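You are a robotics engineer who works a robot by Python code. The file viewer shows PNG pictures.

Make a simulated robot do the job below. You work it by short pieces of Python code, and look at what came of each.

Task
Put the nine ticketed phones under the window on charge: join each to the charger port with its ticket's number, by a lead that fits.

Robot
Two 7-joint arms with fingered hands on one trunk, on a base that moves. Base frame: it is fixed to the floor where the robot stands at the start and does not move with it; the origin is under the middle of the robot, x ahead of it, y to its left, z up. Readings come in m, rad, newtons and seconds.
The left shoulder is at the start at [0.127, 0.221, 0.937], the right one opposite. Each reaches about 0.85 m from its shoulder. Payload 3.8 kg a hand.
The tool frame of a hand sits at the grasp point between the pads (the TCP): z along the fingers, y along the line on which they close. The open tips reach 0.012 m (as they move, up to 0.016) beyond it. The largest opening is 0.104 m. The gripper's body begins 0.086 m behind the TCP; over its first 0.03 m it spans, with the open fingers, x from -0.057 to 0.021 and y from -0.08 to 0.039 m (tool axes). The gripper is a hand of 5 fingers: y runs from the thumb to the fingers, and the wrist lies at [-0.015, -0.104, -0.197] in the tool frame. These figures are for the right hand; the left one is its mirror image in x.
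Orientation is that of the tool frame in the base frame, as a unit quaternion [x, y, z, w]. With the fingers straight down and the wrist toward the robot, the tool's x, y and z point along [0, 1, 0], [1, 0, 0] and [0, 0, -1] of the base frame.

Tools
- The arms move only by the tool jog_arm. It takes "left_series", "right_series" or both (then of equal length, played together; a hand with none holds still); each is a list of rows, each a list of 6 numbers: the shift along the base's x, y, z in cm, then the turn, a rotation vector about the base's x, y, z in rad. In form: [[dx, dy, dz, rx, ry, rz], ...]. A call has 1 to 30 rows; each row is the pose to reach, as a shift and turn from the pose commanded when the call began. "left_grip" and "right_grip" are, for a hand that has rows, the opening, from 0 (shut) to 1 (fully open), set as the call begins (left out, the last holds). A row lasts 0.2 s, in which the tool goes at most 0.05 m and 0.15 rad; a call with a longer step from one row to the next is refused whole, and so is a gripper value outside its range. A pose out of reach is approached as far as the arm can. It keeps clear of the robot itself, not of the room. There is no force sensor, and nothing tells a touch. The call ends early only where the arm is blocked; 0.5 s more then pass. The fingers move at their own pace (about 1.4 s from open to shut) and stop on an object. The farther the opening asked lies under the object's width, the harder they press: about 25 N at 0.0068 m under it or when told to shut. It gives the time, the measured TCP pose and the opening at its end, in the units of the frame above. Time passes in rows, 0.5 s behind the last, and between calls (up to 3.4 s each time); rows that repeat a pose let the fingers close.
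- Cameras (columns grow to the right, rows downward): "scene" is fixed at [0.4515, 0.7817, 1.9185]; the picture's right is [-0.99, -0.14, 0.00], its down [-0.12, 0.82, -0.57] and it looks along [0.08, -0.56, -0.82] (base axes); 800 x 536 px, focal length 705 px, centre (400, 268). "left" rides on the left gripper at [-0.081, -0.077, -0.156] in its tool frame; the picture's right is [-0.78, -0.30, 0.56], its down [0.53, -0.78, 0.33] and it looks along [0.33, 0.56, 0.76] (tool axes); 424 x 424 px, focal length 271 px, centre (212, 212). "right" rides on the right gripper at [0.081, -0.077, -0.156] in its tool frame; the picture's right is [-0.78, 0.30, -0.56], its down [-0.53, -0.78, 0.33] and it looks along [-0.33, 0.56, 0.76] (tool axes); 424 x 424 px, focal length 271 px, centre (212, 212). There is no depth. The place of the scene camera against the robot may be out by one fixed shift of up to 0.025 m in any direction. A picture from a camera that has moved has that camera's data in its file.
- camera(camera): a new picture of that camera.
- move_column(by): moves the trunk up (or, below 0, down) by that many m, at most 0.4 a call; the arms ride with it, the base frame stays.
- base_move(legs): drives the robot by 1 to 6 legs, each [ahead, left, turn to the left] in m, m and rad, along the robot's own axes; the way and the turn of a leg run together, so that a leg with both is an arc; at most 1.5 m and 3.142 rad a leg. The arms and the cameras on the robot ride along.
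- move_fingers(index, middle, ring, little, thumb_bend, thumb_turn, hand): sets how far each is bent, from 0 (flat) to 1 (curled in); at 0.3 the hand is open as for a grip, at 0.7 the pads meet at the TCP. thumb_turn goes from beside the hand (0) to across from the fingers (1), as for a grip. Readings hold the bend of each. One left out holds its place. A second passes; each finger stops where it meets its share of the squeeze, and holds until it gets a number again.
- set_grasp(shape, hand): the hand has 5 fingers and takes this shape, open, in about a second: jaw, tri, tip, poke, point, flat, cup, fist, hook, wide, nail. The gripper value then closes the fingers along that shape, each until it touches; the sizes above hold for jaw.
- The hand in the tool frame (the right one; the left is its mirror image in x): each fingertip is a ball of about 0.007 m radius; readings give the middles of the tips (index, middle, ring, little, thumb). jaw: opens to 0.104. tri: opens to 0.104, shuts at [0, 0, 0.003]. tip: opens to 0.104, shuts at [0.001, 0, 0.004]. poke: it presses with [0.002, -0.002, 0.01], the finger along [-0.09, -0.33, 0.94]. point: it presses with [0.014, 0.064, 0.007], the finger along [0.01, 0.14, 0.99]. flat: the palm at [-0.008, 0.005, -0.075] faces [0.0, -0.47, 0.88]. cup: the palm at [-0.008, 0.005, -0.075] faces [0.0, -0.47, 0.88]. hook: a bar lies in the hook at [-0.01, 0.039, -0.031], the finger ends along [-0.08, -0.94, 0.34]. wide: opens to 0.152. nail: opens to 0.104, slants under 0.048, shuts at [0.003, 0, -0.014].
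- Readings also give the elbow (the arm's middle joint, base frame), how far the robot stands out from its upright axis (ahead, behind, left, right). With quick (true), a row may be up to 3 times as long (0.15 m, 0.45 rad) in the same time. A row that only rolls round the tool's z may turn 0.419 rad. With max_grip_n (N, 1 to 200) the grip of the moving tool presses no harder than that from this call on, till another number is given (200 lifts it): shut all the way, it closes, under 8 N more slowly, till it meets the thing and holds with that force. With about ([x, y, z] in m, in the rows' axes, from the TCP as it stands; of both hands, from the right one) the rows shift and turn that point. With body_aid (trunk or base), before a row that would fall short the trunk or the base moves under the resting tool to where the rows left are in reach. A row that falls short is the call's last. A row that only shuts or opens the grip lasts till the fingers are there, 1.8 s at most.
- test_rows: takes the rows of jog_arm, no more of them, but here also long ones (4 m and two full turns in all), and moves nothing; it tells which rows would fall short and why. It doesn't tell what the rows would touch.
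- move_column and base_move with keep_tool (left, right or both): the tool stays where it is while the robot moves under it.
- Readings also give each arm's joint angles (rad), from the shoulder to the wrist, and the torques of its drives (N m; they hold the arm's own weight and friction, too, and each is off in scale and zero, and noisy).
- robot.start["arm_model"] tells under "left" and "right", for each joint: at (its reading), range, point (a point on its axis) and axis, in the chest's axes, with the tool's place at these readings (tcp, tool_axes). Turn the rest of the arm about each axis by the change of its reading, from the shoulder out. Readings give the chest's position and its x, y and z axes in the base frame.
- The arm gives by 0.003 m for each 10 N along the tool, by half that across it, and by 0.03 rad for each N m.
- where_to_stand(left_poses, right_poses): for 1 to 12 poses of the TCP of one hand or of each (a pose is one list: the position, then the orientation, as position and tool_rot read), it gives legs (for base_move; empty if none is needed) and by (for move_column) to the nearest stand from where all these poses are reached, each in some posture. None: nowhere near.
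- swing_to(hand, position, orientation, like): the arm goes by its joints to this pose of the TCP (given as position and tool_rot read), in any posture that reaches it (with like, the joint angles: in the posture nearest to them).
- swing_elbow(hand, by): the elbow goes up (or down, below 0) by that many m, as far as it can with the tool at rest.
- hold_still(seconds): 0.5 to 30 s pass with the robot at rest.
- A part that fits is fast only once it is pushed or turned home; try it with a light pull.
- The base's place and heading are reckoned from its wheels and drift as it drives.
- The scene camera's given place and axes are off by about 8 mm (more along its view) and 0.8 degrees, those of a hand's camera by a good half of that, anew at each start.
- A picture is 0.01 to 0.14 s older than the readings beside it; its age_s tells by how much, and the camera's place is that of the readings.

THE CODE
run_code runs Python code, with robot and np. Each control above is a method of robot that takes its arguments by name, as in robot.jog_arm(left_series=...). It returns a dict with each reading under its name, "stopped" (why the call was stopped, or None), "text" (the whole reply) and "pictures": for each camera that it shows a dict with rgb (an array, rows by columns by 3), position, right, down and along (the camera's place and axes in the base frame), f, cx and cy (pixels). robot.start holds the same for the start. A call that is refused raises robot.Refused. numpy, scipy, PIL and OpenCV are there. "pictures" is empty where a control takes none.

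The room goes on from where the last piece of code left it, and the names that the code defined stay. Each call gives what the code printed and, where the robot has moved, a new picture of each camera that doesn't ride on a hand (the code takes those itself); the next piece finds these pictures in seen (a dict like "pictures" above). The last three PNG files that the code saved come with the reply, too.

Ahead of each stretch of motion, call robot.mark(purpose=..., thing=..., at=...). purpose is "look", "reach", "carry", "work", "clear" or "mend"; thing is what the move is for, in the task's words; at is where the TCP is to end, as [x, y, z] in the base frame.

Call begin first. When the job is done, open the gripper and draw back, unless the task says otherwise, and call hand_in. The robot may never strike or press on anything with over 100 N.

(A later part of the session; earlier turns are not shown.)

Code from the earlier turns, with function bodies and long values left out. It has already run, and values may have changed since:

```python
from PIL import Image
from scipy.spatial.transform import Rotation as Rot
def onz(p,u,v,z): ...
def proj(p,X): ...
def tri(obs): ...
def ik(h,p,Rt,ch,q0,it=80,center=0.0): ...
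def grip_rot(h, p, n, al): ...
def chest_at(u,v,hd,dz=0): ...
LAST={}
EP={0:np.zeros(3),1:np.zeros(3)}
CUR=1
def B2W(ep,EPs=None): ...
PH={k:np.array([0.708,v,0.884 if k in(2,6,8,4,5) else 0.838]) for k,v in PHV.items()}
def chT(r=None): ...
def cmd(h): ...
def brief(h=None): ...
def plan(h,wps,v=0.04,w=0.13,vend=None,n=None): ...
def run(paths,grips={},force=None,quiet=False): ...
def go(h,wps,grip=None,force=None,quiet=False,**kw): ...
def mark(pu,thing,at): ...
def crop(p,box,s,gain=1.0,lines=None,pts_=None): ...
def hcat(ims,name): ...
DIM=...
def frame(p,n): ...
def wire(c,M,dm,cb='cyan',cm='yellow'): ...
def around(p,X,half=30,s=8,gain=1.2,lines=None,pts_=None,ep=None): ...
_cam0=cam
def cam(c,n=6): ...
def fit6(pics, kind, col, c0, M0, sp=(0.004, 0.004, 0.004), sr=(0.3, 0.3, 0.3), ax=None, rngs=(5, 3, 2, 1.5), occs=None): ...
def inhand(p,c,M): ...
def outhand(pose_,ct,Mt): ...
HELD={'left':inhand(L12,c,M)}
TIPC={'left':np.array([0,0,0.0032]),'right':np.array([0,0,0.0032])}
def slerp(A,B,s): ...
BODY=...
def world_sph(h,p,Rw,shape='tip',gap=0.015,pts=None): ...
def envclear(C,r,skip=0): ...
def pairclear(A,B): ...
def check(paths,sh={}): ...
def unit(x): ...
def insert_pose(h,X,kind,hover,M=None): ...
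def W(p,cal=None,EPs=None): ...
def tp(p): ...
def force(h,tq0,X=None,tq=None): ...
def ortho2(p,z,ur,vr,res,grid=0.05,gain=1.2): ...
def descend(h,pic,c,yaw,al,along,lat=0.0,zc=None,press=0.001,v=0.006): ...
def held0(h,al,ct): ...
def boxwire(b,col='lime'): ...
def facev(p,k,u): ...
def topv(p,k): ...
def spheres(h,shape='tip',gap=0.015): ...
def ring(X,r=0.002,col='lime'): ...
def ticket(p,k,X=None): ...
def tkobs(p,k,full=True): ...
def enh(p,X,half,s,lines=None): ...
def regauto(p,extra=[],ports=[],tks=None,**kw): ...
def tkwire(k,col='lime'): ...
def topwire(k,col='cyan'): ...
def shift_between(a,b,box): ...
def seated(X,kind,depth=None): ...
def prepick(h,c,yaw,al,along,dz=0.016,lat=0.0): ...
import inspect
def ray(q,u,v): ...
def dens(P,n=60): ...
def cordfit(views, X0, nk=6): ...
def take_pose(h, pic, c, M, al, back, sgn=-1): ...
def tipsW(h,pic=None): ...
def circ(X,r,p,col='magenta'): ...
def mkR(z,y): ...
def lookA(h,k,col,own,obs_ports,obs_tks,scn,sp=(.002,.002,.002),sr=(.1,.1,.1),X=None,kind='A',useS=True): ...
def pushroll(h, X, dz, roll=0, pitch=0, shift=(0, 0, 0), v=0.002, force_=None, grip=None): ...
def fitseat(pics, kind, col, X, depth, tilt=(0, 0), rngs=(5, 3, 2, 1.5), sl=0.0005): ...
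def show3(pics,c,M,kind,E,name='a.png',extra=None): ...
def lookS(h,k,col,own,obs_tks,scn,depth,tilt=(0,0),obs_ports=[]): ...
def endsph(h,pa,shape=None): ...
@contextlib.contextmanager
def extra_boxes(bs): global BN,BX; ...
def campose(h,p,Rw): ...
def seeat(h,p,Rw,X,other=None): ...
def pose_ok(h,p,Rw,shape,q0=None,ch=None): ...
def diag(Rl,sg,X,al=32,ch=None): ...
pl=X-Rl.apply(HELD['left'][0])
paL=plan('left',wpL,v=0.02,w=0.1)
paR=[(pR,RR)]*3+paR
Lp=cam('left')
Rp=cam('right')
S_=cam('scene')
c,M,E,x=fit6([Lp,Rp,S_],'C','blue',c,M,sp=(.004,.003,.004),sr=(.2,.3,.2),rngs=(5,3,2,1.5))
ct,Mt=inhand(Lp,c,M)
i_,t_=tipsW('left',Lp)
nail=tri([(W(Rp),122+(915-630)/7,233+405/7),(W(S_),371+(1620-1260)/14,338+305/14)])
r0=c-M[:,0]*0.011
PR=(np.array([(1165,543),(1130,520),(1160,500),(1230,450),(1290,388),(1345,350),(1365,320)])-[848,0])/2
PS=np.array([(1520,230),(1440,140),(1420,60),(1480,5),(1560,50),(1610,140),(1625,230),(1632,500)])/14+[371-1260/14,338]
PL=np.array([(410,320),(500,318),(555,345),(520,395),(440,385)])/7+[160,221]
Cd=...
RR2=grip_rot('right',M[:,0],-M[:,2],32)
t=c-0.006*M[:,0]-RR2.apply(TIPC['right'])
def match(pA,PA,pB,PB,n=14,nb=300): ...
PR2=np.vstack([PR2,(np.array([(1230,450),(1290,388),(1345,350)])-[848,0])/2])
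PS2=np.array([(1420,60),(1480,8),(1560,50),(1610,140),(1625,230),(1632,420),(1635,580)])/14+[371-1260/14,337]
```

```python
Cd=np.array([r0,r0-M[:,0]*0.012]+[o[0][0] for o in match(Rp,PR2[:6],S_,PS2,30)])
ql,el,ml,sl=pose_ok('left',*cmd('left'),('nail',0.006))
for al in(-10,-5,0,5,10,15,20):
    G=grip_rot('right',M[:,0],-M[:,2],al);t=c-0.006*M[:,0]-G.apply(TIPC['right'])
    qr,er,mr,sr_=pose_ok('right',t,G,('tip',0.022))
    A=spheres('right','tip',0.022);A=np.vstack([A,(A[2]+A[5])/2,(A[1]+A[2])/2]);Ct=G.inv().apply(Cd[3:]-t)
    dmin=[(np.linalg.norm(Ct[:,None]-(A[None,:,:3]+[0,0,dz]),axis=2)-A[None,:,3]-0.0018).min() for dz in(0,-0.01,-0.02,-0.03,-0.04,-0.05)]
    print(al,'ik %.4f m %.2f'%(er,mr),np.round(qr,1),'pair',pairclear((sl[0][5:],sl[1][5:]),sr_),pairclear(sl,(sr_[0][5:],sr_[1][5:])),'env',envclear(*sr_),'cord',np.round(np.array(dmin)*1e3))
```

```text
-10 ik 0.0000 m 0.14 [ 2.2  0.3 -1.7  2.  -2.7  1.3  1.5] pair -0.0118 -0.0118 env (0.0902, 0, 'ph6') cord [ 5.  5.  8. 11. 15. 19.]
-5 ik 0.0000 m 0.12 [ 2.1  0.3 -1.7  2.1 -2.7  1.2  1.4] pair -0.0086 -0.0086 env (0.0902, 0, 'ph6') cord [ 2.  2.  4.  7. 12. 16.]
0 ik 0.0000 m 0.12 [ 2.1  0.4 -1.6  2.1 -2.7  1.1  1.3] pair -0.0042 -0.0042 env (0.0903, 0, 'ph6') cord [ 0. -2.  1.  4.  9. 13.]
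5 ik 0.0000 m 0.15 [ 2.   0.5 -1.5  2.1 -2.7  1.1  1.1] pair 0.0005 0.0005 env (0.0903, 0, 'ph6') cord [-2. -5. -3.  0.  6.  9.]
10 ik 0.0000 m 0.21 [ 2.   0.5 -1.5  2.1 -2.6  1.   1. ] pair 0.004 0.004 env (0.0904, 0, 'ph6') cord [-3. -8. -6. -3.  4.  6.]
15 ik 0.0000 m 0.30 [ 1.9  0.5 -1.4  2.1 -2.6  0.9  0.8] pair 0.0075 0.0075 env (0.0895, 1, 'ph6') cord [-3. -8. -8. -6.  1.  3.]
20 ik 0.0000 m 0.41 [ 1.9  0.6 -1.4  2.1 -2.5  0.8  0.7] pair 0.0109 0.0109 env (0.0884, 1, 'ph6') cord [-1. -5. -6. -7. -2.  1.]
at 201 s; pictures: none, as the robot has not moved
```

```python
G=grip_rot('right',M[:,0],-M[:,2],18);t=c-0.006*M[:,0]-G.apply(TIPC['right'])
print(np.round(G.inv().apply(cmd('right')[0]-t)*1e3))
pa=plan('right',[(t+G.apply([-0.009,0,-0.046]),G),(t+G.apply([-0.003,0,-0.028]),G),(t+G.apply([0.001,0,-0.010]),G)],v=0.014,w=0.08,vend=0.007)
check({'right':pa},{'right':('tip',0.026)})
mark('reach','blue lead, phone plug',t)
run({'right':pa},{'right':0.25})
Lp=cam('left');Rp=cam('right');S_=cam('scene')
c,M,E,x=fit6([Lp,Rp],'C','blue',c,M,sp=(.004,.003,.004),sr=(.2,.3,.2),rngs=(5,3,2,1.5));print(c,M,x);print(inhand(Rp,c,M))
i_,t_=tipsW('right',Rp)
hcat([around(p,c,hf,s,1.5,wire(c,M,DIM['C'])+circ(i_,.007,p)+circ(t_,.007,p),None,e) for p,hf,s,e in [(Lp,45,7,E[0]),(Rp,45,7,E[1]),(S_,22,14,None)]],'a.png')
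```

```text
[ -9.  -5. -65.]
right n 7 err 0.0000 margin 0.23 |j6| 0.83 body ((0.1108, 6, 'ph6'), 6) fingers ((0.0921, 0, 'ph6'), 6) q [ 1.92  0.59 -1.43  2.09 -2.5   0.84  0.74]
between (0.0138, 6)
right at [0.591  0.1173 0.9207] off mm [-1.5  0.1  2.4] mrad [ 0. -1. -1.] gap 0.0268 idx [0.0001 0.0201 0.0034] thb [-0.0002 -0.0214  0.0032] q [ 2.09  0.6  -1.58  2.1  -2.5   0.78  0.88] tq [11.9  -0.81  8.36  0.7  -0.6  -0.26  0.01]
[0.5957 0.1327 0.9199] [[-0.5666 -0.3215  0.7586]
 [ 0.8071 -0.031   0.5897]
 [-0.1661  0.9464  0.277 ]] [-0.0004 -0.0003 -0.0003  0.0354  0.0138  0.0057]
(array([-0.0057,  0.0019,  0.0139]), array([[-0.9552,  0.016 ,  0.2956],
       [-0.0057, -0.9993,  0.0359],
       [ 0.296 ,  0.0326,  0.9546]]))
at 202 s; pictures: scene, a.png
```

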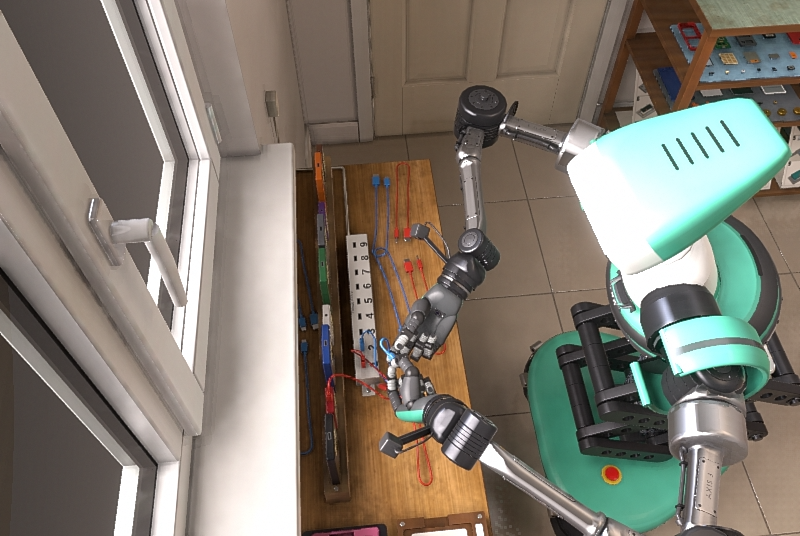

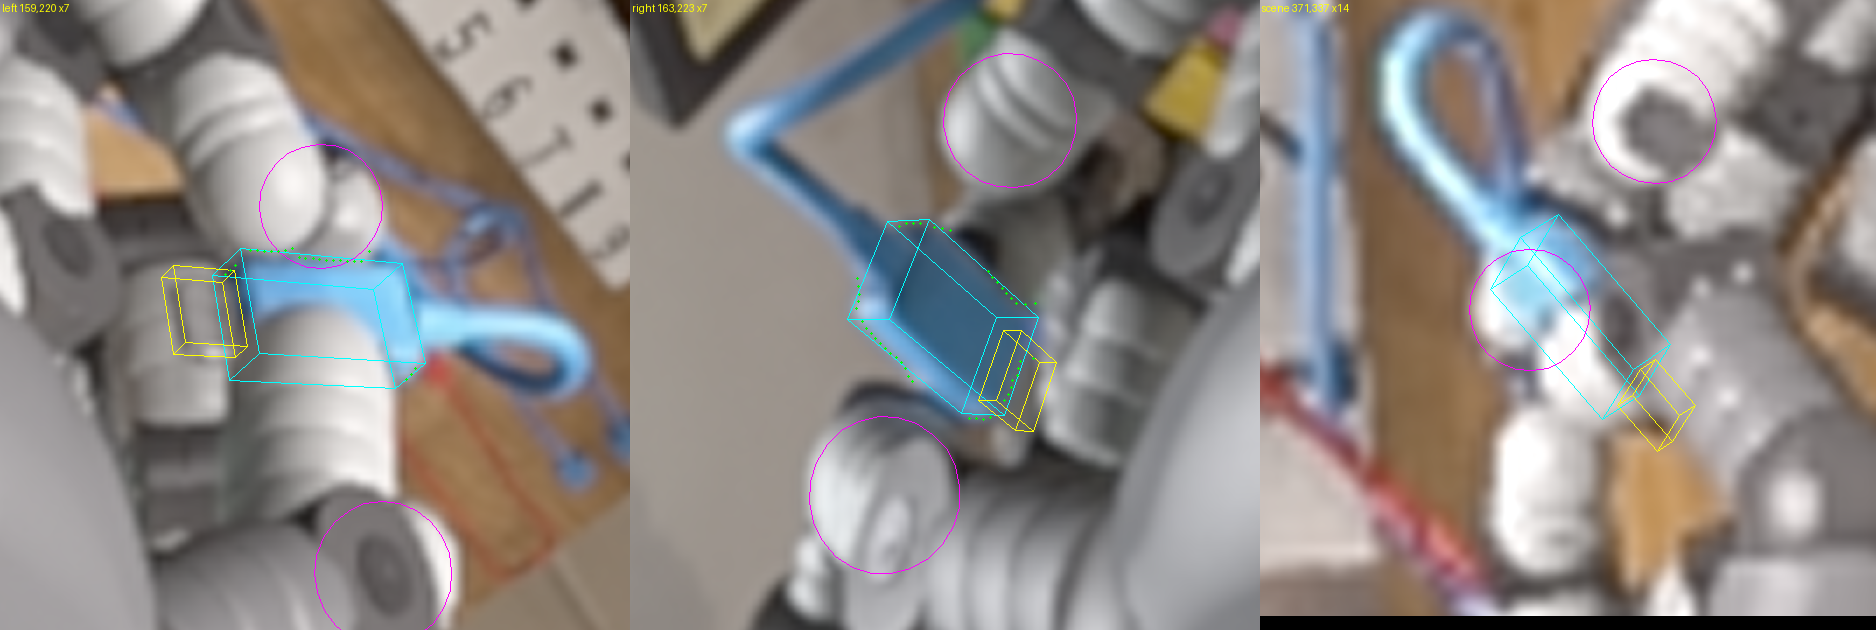

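```python
t,RR=take_pose('right',Rp,c,M,19,0.0058)
go('right',[(t,RR)],v=0.005,n=3,quiet=True)
Lp=cam('left');Rp=cam('right')
c,M,E,x=fit6([Lp,Rp],'C','blue',c,M,sp=(.002,.002,.002),sr=(.1,.1,.1),rngs=(3,2,1.5));print(x);ct,Mt=inhand(Rp,c,M);print(ct,Mt[:,0],'pinch in plug frame',Mt.T@(TIPC['right']-ct))
i_,t_=tipsW('right',Rp)
hcat([around(p,c,hf,s,1.5,wire(c,M,DIM['C'])+circ(i_,.007,p)+circ(t_,.007,p)+[(i_,t_,'magenta')],None,e) for p,hf,s,e in [(Lp,45,8,E[0]),(Rp,45,8,E[1])]],'a.png')
```

```text
[ 0.0009  0.0006  0.0014  0.0174 -0.0223 -0.0026]
[-0.0053 -0.0008  0.0059] [-0.938   0.0018  0.3465] pinch in plug frame [-0.0059 -0.0009 -0.0007]
at 203 s; pictures: scene, a.png
```

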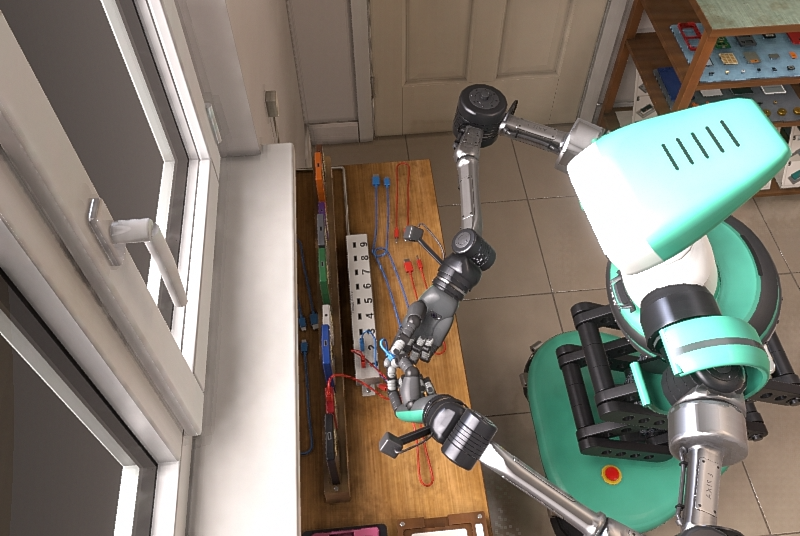

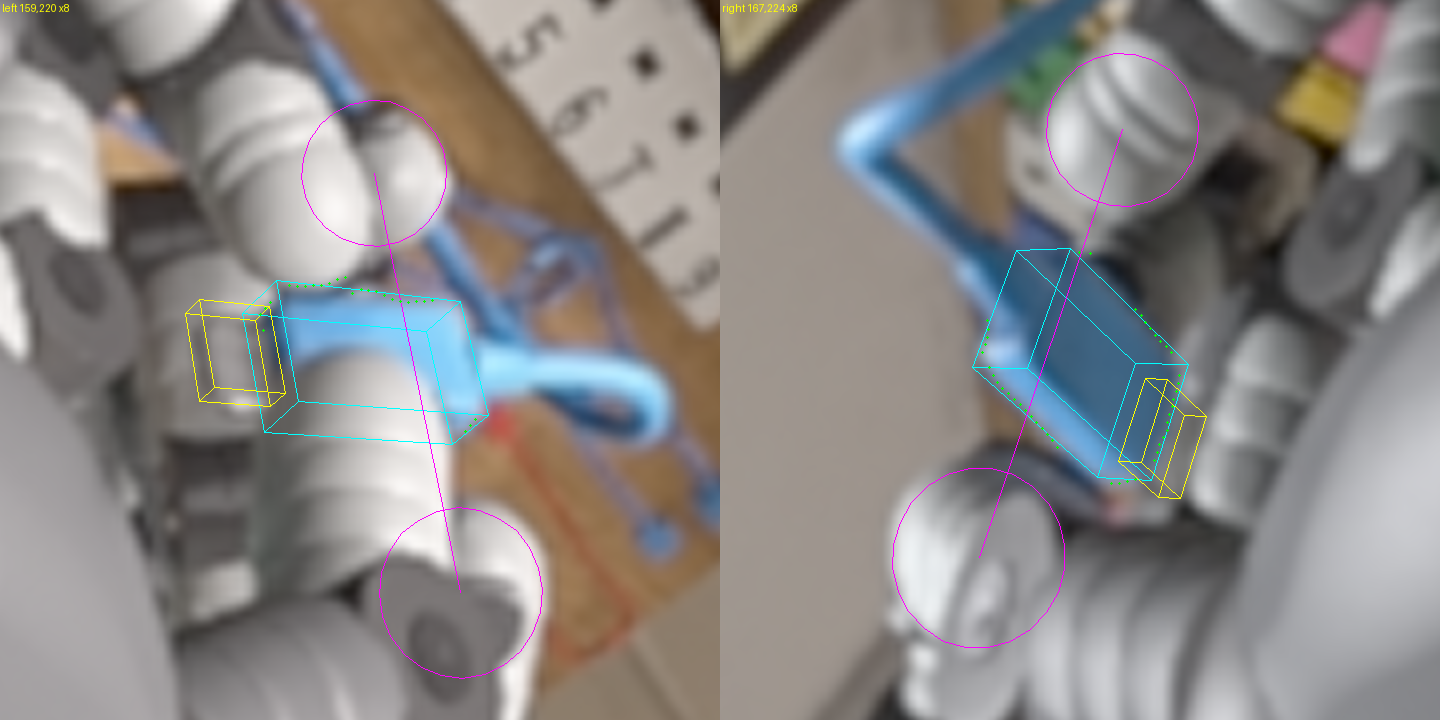

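```python
t,RR=cmd('right');t=t+M[:,0]*0.0004+M[:,2]*0.0007
go('right',[(t,RR)],grip=0,force=12,n=1);brief('left')
Lp=cam('left');Rp=cam('right')
c,M,E,x=fit6([Lp,Rp],'C','blue',c,M,sp=(.002,.002,.002),sr=(.1,.15,.1),rngs=(3,2,1.5));print(x);ct,Mt=inhand(Rp,c,M);print(ct,Mt[:,0],'pinch in plug frame',Mt.T@(TIPC['right']-ct))
i_,t_=tipsW('right',Rp)
hcat([around(p,c,hf,s,1.5,wire(c,M,DIM['C'])+circ(i_,.007,p)+circ(t_,.007,p)+[(i_,t_,'magenta')],None,e) for p,hf,s,e in [(Lp,45,8,E[0]),(Rp,45,8,E[1])]],'a.png')
```

```text
right at [0.5962 0.1259 0.9199] off mm [-2.1  0.6  1. ] mrad [-1.  2. -1.] gap 0.0045 idx [0.0009 0.0084 0.0047] thb [ 0.     -0.0127  0.0023] q [ 2.12  0.57 -1.59  2.05 -2.39  0.75  0.81] tq [12.84 -1.63  9.12  0.42 -0.6  -0.63 -0.07]
left at [0.5973 0.1328 0.9191] off mm [1.  0.6 1.5] mrad [-0. -4.  1.] gap 0.0059 idx [-0.0034  0.0091 -0.0123] thb [-0.0026 -0.0128 -0.0146] q [ 2.16  1.28 -1.53  1.94 -0.97  0.91 -0.89] tq [10.55 -1.61  8.74 -0.88  0.26 -0.65  0.  ]
[-0.0013  0.0002 -0.0008 -0.0183 -0.0345 -0.0899]
[-0.0035 -0.0012  0.0046] [-0.9225  0.092   0.3748] pinch in plug frame [-0.0037 -0.0015 -0.    ]
at 205 s; pictures: scene, a.png
```

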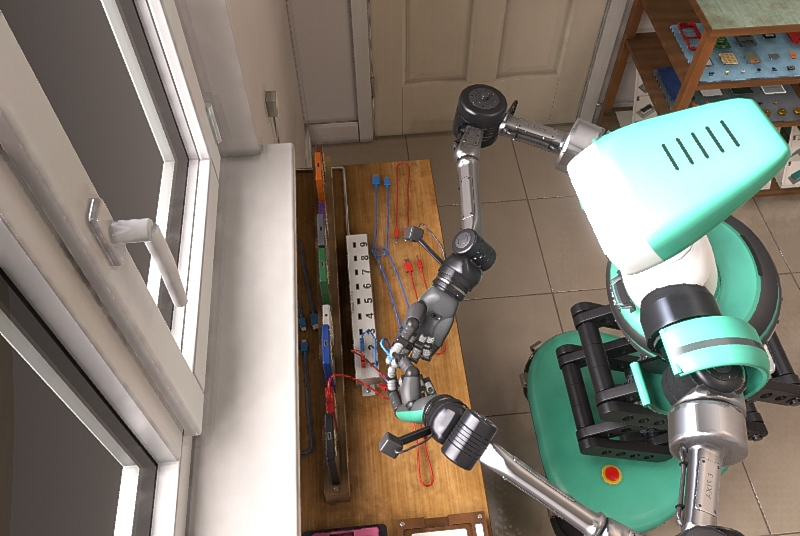

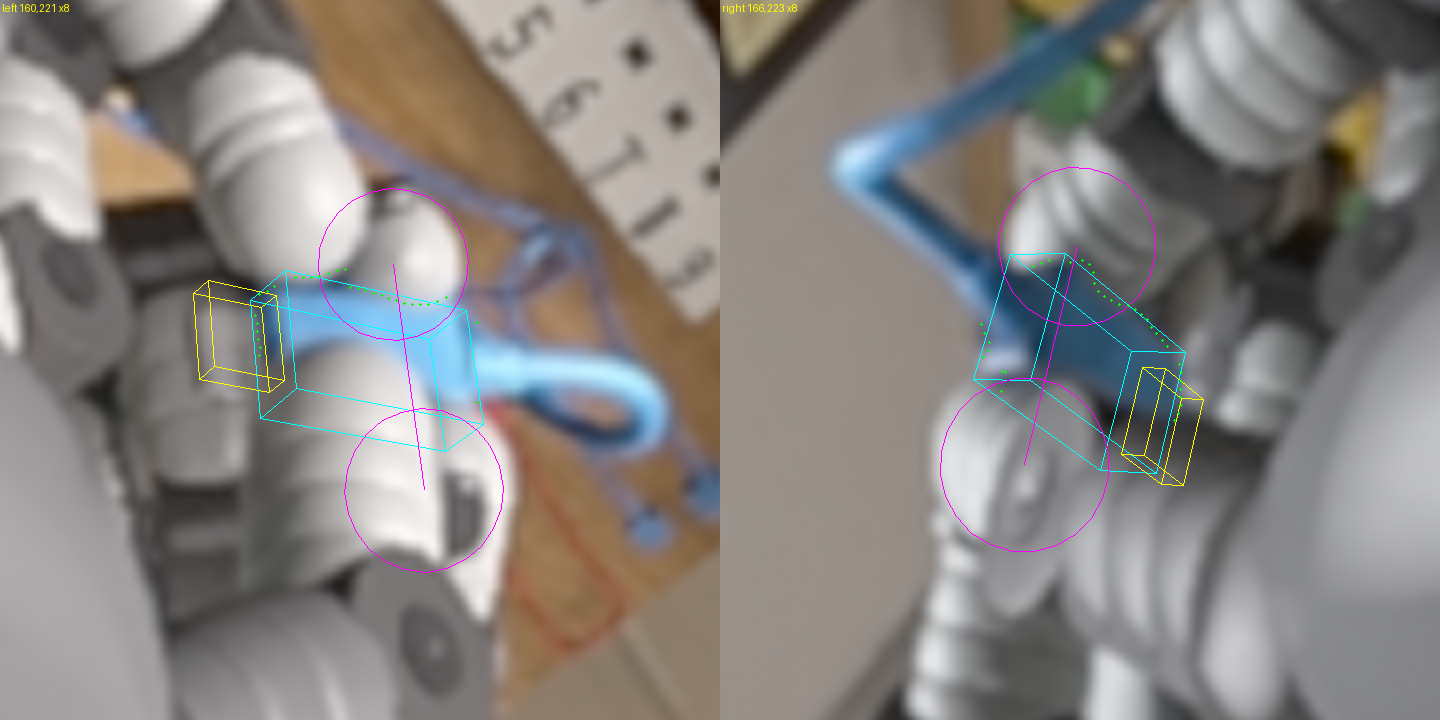

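```python
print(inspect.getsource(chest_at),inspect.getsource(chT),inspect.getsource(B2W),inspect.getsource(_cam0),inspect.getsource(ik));print(EP,CUR,BODY)
HELD['right']=held0('right',21,(0.0045,-0.0012,0.005))
```

```text
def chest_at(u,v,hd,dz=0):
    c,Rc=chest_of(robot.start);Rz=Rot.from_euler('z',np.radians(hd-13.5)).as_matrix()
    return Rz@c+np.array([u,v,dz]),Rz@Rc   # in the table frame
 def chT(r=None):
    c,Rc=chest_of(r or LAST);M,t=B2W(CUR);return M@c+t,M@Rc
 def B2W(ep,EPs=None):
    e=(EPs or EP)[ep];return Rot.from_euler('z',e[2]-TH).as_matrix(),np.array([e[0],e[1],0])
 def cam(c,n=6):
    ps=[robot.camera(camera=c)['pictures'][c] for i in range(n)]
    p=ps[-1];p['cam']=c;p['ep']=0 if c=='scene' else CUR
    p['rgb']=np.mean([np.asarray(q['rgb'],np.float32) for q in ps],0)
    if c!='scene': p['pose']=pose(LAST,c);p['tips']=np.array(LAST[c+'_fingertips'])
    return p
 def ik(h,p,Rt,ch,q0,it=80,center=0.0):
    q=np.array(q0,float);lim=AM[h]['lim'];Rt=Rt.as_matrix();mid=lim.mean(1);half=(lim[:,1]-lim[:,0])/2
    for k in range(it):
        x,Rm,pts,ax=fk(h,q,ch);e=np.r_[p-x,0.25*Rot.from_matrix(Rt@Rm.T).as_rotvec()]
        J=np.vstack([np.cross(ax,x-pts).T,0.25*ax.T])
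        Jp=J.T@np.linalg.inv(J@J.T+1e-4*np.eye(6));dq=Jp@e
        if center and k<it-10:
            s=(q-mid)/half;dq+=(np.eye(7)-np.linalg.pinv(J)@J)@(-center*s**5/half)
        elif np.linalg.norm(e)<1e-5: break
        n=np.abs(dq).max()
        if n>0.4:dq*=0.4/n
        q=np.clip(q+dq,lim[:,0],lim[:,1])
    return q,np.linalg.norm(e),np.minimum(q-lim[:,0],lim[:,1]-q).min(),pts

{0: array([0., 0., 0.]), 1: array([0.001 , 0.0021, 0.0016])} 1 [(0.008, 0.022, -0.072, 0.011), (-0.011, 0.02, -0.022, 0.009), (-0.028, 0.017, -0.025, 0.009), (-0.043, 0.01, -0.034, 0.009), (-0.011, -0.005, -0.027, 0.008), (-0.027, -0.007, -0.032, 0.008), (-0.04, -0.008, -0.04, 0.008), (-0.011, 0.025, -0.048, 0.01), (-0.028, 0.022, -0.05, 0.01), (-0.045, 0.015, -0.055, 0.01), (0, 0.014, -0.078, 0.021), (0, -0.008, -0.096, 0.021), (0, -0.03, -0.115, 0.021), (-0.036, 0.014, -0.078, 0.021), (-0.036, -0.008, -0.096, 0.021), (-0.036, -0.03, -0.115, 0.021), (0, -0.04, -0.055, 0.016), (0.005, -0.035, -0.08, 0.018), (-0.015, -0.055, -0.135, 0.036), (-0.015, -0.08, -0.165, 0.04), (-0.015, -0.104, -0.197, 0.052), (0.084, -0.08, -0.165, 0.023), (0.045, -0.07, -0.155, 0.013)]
at 205 s; pictures: none, as the robot has not moved
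```

```python
ch0=chT();print(ch0[0])
def shifted(du,dv,dz=0): return ch0[0]+[du,dv,dz],ch0[1]
th,Rh=insert_pose('right',PH[2],'C',0.0)
def flatpose(h,tip,a,nrm,tl):
    # a: long axis (wrist->tips), nrm: palm normal, tl: the working tip in the tool frame
    Mt=frame([0,0.76,0.65],[0,-0.65,0.76]);Mw=frame(a,nrm);Rw=Rot.from_matrix(Mw@Mt.T);return np.array(tip)-Rw.apply(tl),Rw
for du,dv in [(0,0.2),(0,0.25),(0.03,0.22),(0.05,0.22),(0.05,0.26),(0.03,0.26),(0.07,0.24)]:
    ch=shifted(du,dv);q,e,m,pts=ik('right',th,Rh,ch,[2.2,0.03,-1.92,1.59,-2.14,1.84,0.37],60,0.3);s='%.2f %.2f R e %.3f m %.2f %s'%(du,dv,e,m,np.round(q,2))
    for tip in [(0.768,0.18,0.728),(0.768,0.31,0.728)]:
        p,Rw=flatpose('left',tip,unit([0.15,-0.82,-0.55]),[-1,0,-0.3],[0.028,0.108,-0.018]);q,e,m,pts=ik('left',p,Rw,ch,LAST['left_joint angles'],60,0.3);s+=' | L e %.3f m %.2f j6 %.2f'%(e,m,q[5])
    print(s)
```

```text
[0.0911 0.0019 0.9548]
0.00 0.20 R e 0.000 m 0.21 [ 2.44 -0.14 -2.01  1.31 -2.16  1.8   0.19] | L e 0.016 m 0.00 j6 1.45 | L e 0.061 m 0.00 j6 1.68
0.00 0.25 R e 0.000 m 0.23 [ 2.5   0.01 -2.05  1.49 -2.16  1.78  0.24] | L e 0.009 m 0.00 j6 1.37 | L e 0.038 m 0.00 j6 1.59
0.03 0.22 R e 0.000 m 0.18 [ 2.53 -0.07 -2.04  1.51 -2.08  1.83  0.29] | L e 0.000 m 0.06 j6 1.32 | L e 0.021 m 0.00 j6 1.58
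0.05 0.22 R e 0.000 m 0.16 [ 2.57 -0.07 -2.04  1.58 -2.03  1.85  0.34] | L e 0.000 m 0.12 j6 1.29 | L e 0.009 m 0.00 j6 1.53
0.05 0.26 R e 0.000 m 0.17 [ 2.6   0.05 -2.06  1.72 -2.06  1.83  0.36] | L e 0.000 m 0.15 j6 1.24 | L e 0.000 m 0.01 j6 1.42
0.03 0.26 R e 0.000 m 0.20 [ 2.56  0.05 -2.06  1.64 -2.1   1.81  0.31] | L e 0.000 m 0.09 j6 1.27 | L e 0.008 m 0.00 j6 1.49
0.07 0.24 R e 0.000 m 0.15 [ 2.62 -0.01 -2.05  1.72 -1.99  1.86  0.4 ] | L e 0.000 m 0.19 j6 1.22 | L e 0.000 m 0.02 j6 1.41
at 205 s; pictures: none, as the robot has not moved
```

```python
S_=cam('scene');q=W(S_)
for z in(0.1,0.2,0.3,0.4): print(z,onz(q,523,380,z),onz(q,528,440,z))
for z in(0.5,0.6,0.7): print(z,onz(q,560,340,z),onz(q,578,445,z))
print(robot.start['stands out'] if 'stands out' in robot.start else None,LAST['stands out'])
crop(S_,(400,200,800,536),3,1.2).save('a.png')
```

```text
0.1 [ 0.2062 -0.198   0.1   ] [ 0.2276 -0.0212  0.1   ]
0.2 [ 0.2295 -0.1508  0.2   ] [0.2498 0.0163 0.2   ]
0.3 [ 0.2528 -0.1036  0.3   ] [0.2719 0.0538 0.3   ]
0.4 [ 0.2762 -0.0564  0.4   ] [0.2941 0.0913 0.4   ]
0.5 [ 0.1951 -0.1006  0.5   ] [0.2143 0.1498 0.5   ]
0.6 [ 0.2257 -0.047   0.6   ] [0.2437 0.1858 0.6   ]
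0.7 [0.2564 0.0067 0.7   ] [0.273  0.2219 0.7   ]
[0.637, 0.316, 0.456, 0.526] [0.611, 0.342, 0.559, 0.405]
at 205 s; pictures: a.png
```

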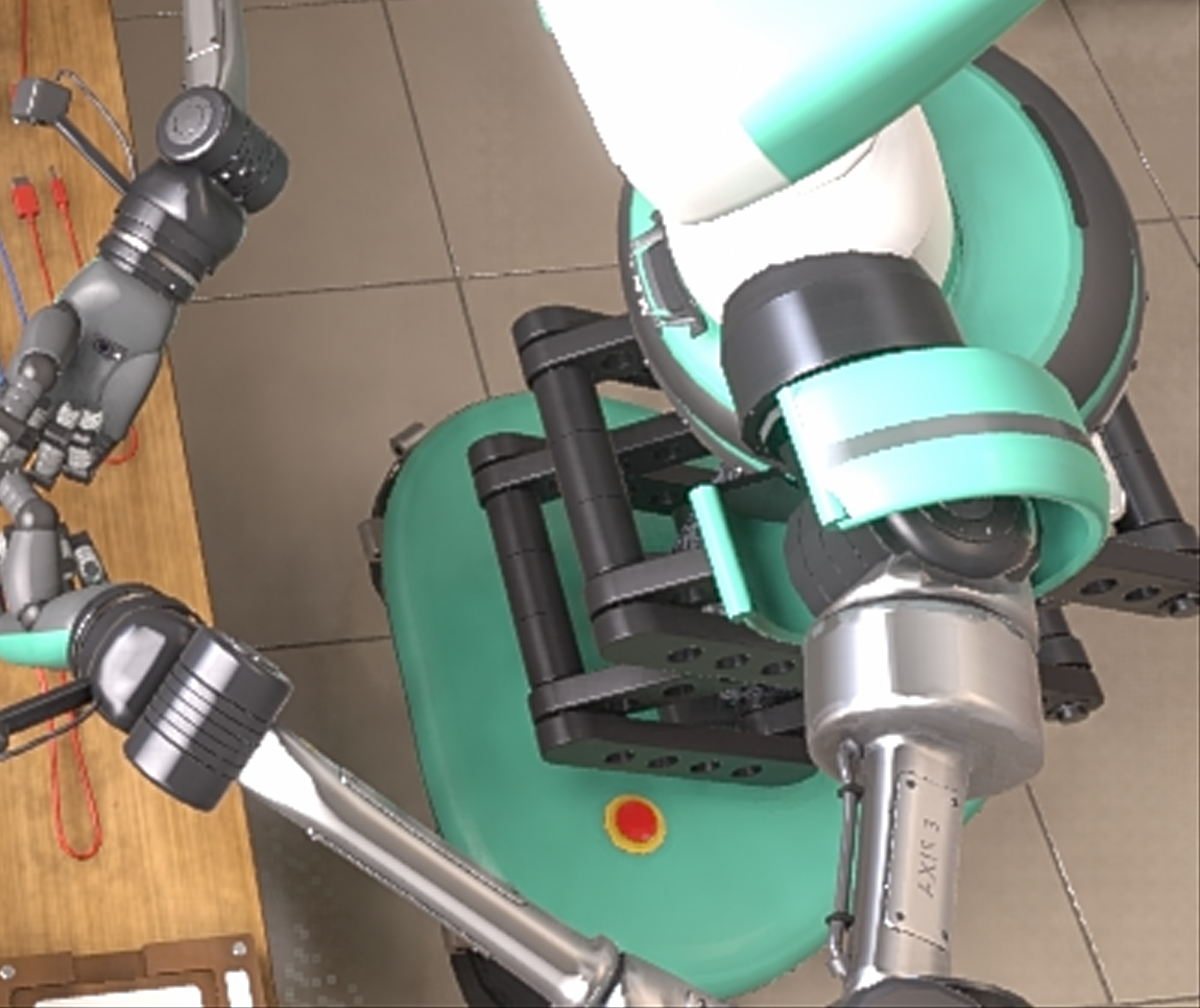

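```python
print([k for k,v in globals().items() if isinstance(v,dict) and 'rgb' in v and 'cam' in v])
cands=[(k,v) for k,v in list(globals().items()) if isinstance(v,dict) and 'rgb' in v and 'cam' in v and v['cam']!='scene']
X=np.array([0.15,0.55,0.1]);ims=[]
for k,v in cands:
    try:
        q=W(v);d=X-q['position']
        if d@q['along']>0:
            u_,v_=proj(q,X)
            if -60<u_<484 and -60<v_<484: print(k,u_,v_);ims.append(crop(v,(0,0,424,424),1,1.3,None,[(X,'red')]))
    except Exception as e: pass
for k,v in robot.start['pictures'].items():
    if k!='scene': ims.append(Image.fromarray(np.asarray(v['rgb'],np.uint8)))
ims.append(crop(cam('right'),(0,0,424,424),1,1.3))
hcat(ims[-4:],'a.png')
```

```text
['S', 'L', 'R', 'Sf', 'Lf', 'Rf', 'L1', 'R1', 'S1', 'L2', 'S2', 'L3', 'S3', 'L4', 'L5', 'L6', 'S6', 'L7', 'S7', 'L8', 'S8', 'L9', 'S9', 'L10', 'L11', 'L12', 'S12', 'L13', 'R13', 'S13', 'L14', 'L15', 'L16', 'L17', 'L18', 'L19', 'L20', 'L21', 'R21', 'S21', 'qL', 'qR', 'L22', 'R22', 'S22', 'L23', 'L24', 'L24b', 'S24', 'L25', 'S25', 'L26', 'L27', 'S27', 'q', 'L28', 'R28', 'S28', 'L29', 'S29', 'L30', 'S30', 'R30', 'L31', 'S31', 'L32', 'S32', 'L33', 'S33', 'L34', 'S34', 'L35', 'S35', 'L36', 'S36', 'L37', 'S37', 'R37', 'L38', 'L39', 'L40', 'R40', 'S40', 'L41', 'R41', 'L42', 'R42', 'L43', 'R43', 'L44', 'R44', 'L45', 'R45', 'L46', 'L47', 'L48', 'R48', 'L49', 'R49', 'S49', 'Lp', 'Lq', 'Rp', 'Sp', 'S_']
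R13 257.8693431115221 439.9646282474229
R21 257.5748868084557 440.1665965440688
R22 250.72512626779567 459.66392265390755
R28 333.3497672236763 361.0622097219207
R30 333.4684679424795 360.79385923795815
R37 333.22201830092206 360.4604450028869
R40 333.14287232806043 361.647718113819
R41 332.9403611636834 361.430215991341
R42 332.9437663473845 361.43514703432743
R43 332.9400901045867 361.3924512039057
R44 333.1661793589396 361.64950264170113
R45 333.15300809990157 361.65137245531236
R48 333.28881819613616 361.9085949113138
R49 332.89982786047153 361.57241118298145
at 205 s; pictures: a.png
```

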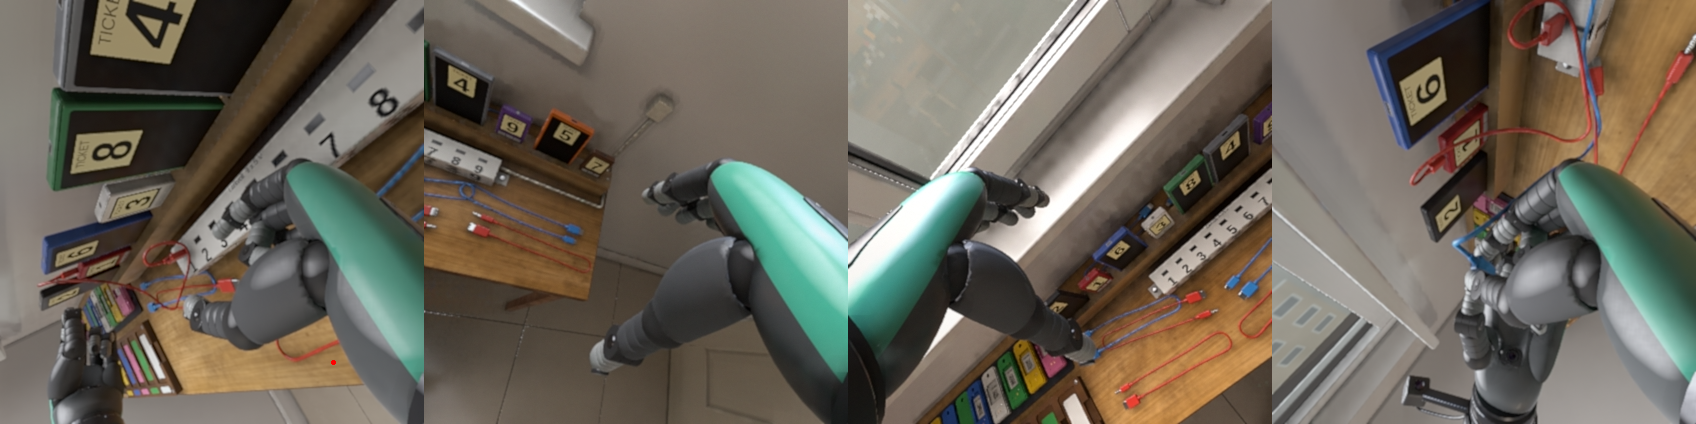

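```python
pL,RL=cmd('left')
Ro=mkR([0.15,-0.98,-0.08],[0.6,0.15,-0.79]);po=np.array([0.595,0.385,0.868])
pa=[(pL,RL)]*2+plan('left',[(pL+RL.apply([0,0,-0.04]),RL),(po,Ro)],v=0.035)
check({'left':pa},{'left':('nail',0.022)})
ch=shifted(0.07,0.27);q,e,m,pts=ik('right',th,Rh,ch,[2.6,0.05,-2.06,1.72,-2.06,1.83,0.36],60,0.3);oth=world_sph('right',th,Rh,'tip',0.008,pts)
seeat('left',po,Ro,PH[2],oth);q,e,m,sp_=pose_ok('left',po,Ro,('nail',0.022),None,ch);print(q,e,m,pairclear(sp_,oth),envclear(*sp_))
print(pose_ok('right',*cmd('right'),('tip',0.008),None,ch)[:3])
mark('clear','blue lead, phone plug',po)
run({'left':pa},{'left':0.2})
Rp=cam('right');S_=cam('scene');Lp=cam('left')
c,M,E,x=fit6([Rp,S_,Lp],'C','blue',*outhand(tp(Rp),*HELD['right']),sp=(.002,.002,.002),sr=(.1,.15,.1),rngs=(3,2,1.5));ct,Mt=inhand(Rp,c,M);print(ct,Mt);brief('right')
hcat([around(p,c,hf,s,1.5,wire(c,M,DIM['C']),None,e) for p,hf,s,e in [(Rp,35,9,E[0]),(S_,22,14,E[1]),(Lp,22,14,E[2])]],'a.png')
```

```text
left n 11 err 0.0000 margin 0.57 |j6| 0.92 body ((0.0752, 18, 'other'), 10) fingers ((0.0848, 2, 'other'), 10) q [ 1.8   1.55 -1.32  1.49 -0.67  1.15 -2.02]
between (0.0057, 0)
cam [0.5896 0.5332 0.9911] D 0.34 px [347. 230.] own los 0.061 other los 0.0107
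[ 1.8851  1.5103 -1.3952  2.3284 -1.3289  0.6346 -1.0514] 3.1616304733267826e-07 0.1848760331962409 0.0399 (0.0752, 18, 'other')
(array([ 1.9822,  1.6595, -1.4255,  2.4531, -1.4008,  0.5001, -0.3465]), np.float64(7.621569596486889e-07), np.float64(0.06017092895579257))
left at [0.5947 0.3811 0.8654] off mm [-0.3 -3.9 -2.6] mrad [-1.  4.  1.] gap 0.0213 idx [-0.0025  0.0183 -0.0135] thb [-0.0023 -0.019  -0.015 ] q [ 1.93  1.55 -1.46  1.49 -0.66  1.14 -2.02] tq [ 8.82  1.14  9.13 -0.38  0.68 -0.42  0.03]
[-0.0006  0.0031  0.0051] [[-0.8235 -0.2002 -0.5309]
 [-0.1206  0.9761 -0.181 ]
 [ 0.5544 -0.085  -0.8279]]
right at [0.5961 0.1271 0.9214] off mm [-2.2  1.8  2.5] mrad [-2.  0. -0.] gap 0.0028 idx [0.009  0.0064 0.0055] thb [-0.0042 -0.0101  0.0021] q [ 2.12  0.57 -1.58  2.05 -2.39  0.75  0.81] tq [12.48 -1.43  8.72  0.14 -0.52 -0.39  0.01]
at 209 s; pictures: scene, a.png
```

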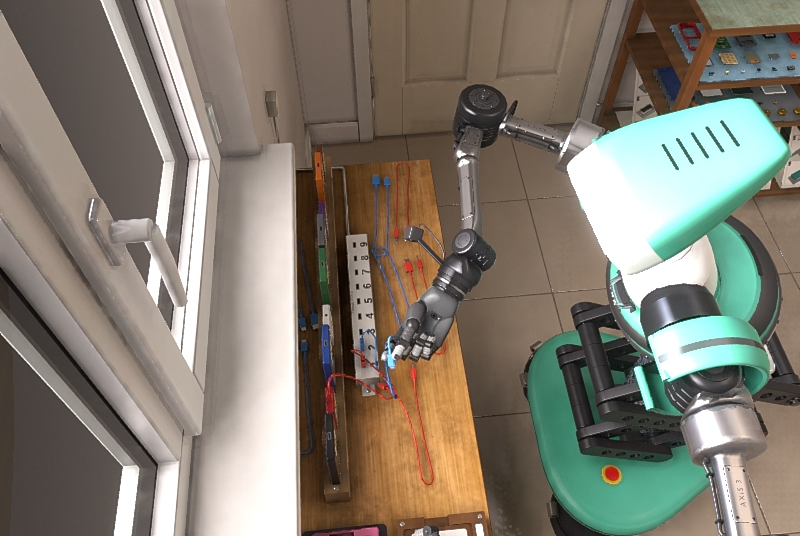

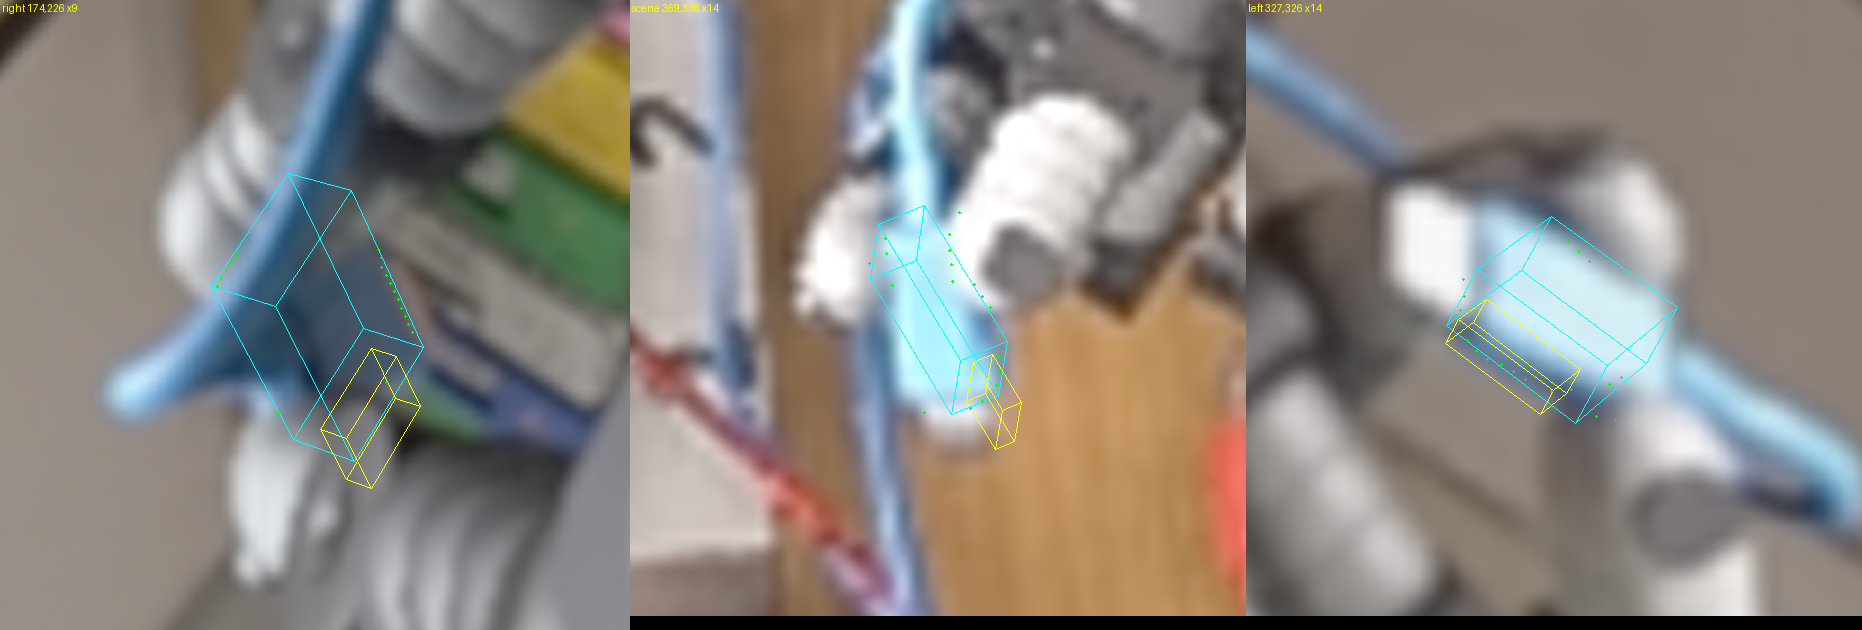

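```python
mark('mend','blue lead, phone plug: ease the pinch so that it straightens',cmd('right')[0])
run({'right':[cmd('right')]*2},{'right':0},force=7)
Rp=cam('right');S_=cam('scene');Lp=cam('left');i_,t_=tipsW('right',Rp)
hcat([around(p,c,hf,s,1.5,circ(i_,.007,p)+circ(t_,.007,p)) for p,hf,s in [(Rp,35,9),(S_,22,14),(Lp,22,14)]],'a.png')
```

```text
right at [0.596  0.1271 0.9213] off mm [-2.3  1.8  2.4] mrad [-2.  0. -0.] gap 0.0022 idx [0.003  0.0094 0.005 ] thb [-0.0032 -0.0118  0.0032] q [ 2.12  0.57 -1.58  2.05 -2.39  0.75  0.81] tq [12.44 -1.11  8.57  0.13 -0.51 -0.37 -0.03]
at 210 s; pictures: scene, a.png
```

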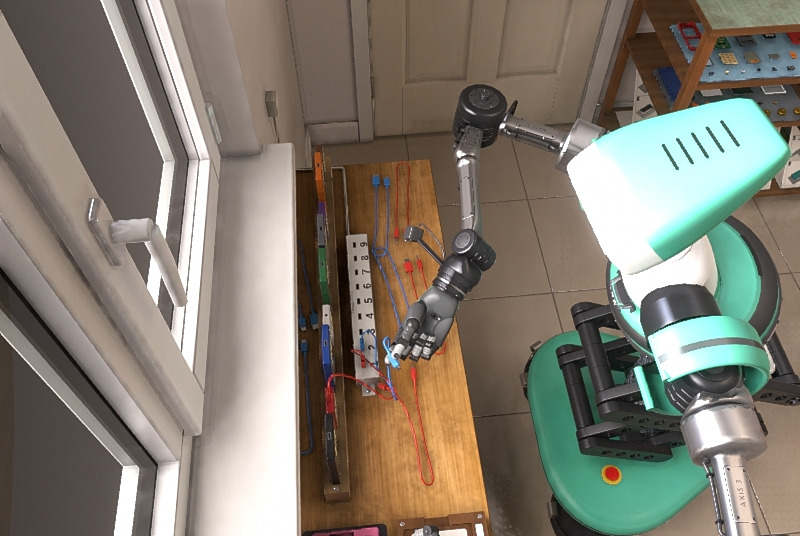

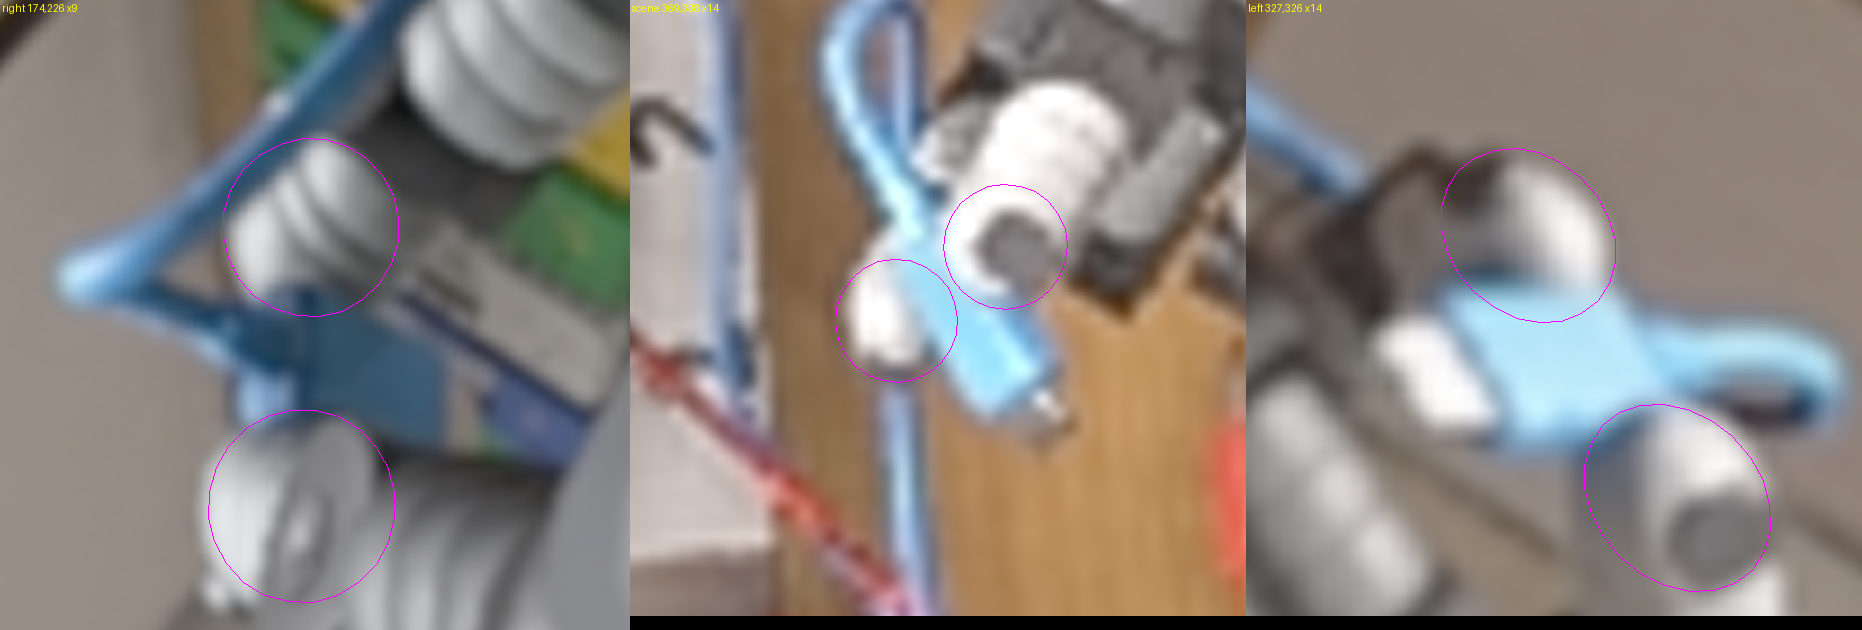

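```python
pR,RR=cmd('right')
for f,p in [(0,pR),(0.3,np.array([0.63,0.17,0.925])),(0.5,np.array([0.635,0.16,0.925])),(0.6,np.array([0.635,0.15,0.925]))]:
    Rw=slerp(RR,Rh,f);o=[]
    q=LAST['right_joint angles']
    for k in np.linspace(0,1,6):
        q,e,m,sp_=pose_ok('right',p,Rw,('tip',0.008),q,shifted(0.07*k,0.27*k));o.append((round(e,3),round(m,2)))
    print(f,p,np.array(o).T,envclear(*sp_),np.round(q,2))
```

```text
0 [0.5983 0.1253 0.9189] [[0.   0.   0.   0.   0.   0.  ]
 [0.47 0.32 0.2  0.12 0.07 0.06]] (0.0911, 1, 'ph6') [ 1.61  1.67 -1.06  2.45 -1.37  0.47 -0.36]
0.3 [0.63  0.17  0.925] [[0.   0.   0.   0.   0.   0.  ]
 [0.58 0.59 0.42 0.27 0.15 0.06]] (0.0685, 0, 'ph2') [ 1.99  1.21 -1.24  2.45 -2.07  1.17  0.24]
0.5 [0.635 0.16  0.925] [[0.   0.   0.   0.   0.   0.  ]
 [0.42 0.53 0.51 0.34 0.2  0.08]] (0.0699, 1, 'ph6') [ 2.23  1.03 -1.44  2.43 -2.16  1.5   0.29]
0.6 [0.635 0.15  0.925] [[0.   0.   0.   0.   0.   0.  ]
 [0.34 0.43 0.41 0.37 0.22 0.09]] (0.0679, 0, 'ph6') [ 2.34  0.96 -1.55  2.42 -2.19  1.63  0.3 ]
at 210 s; pictures: none, as the robot has not moved
```

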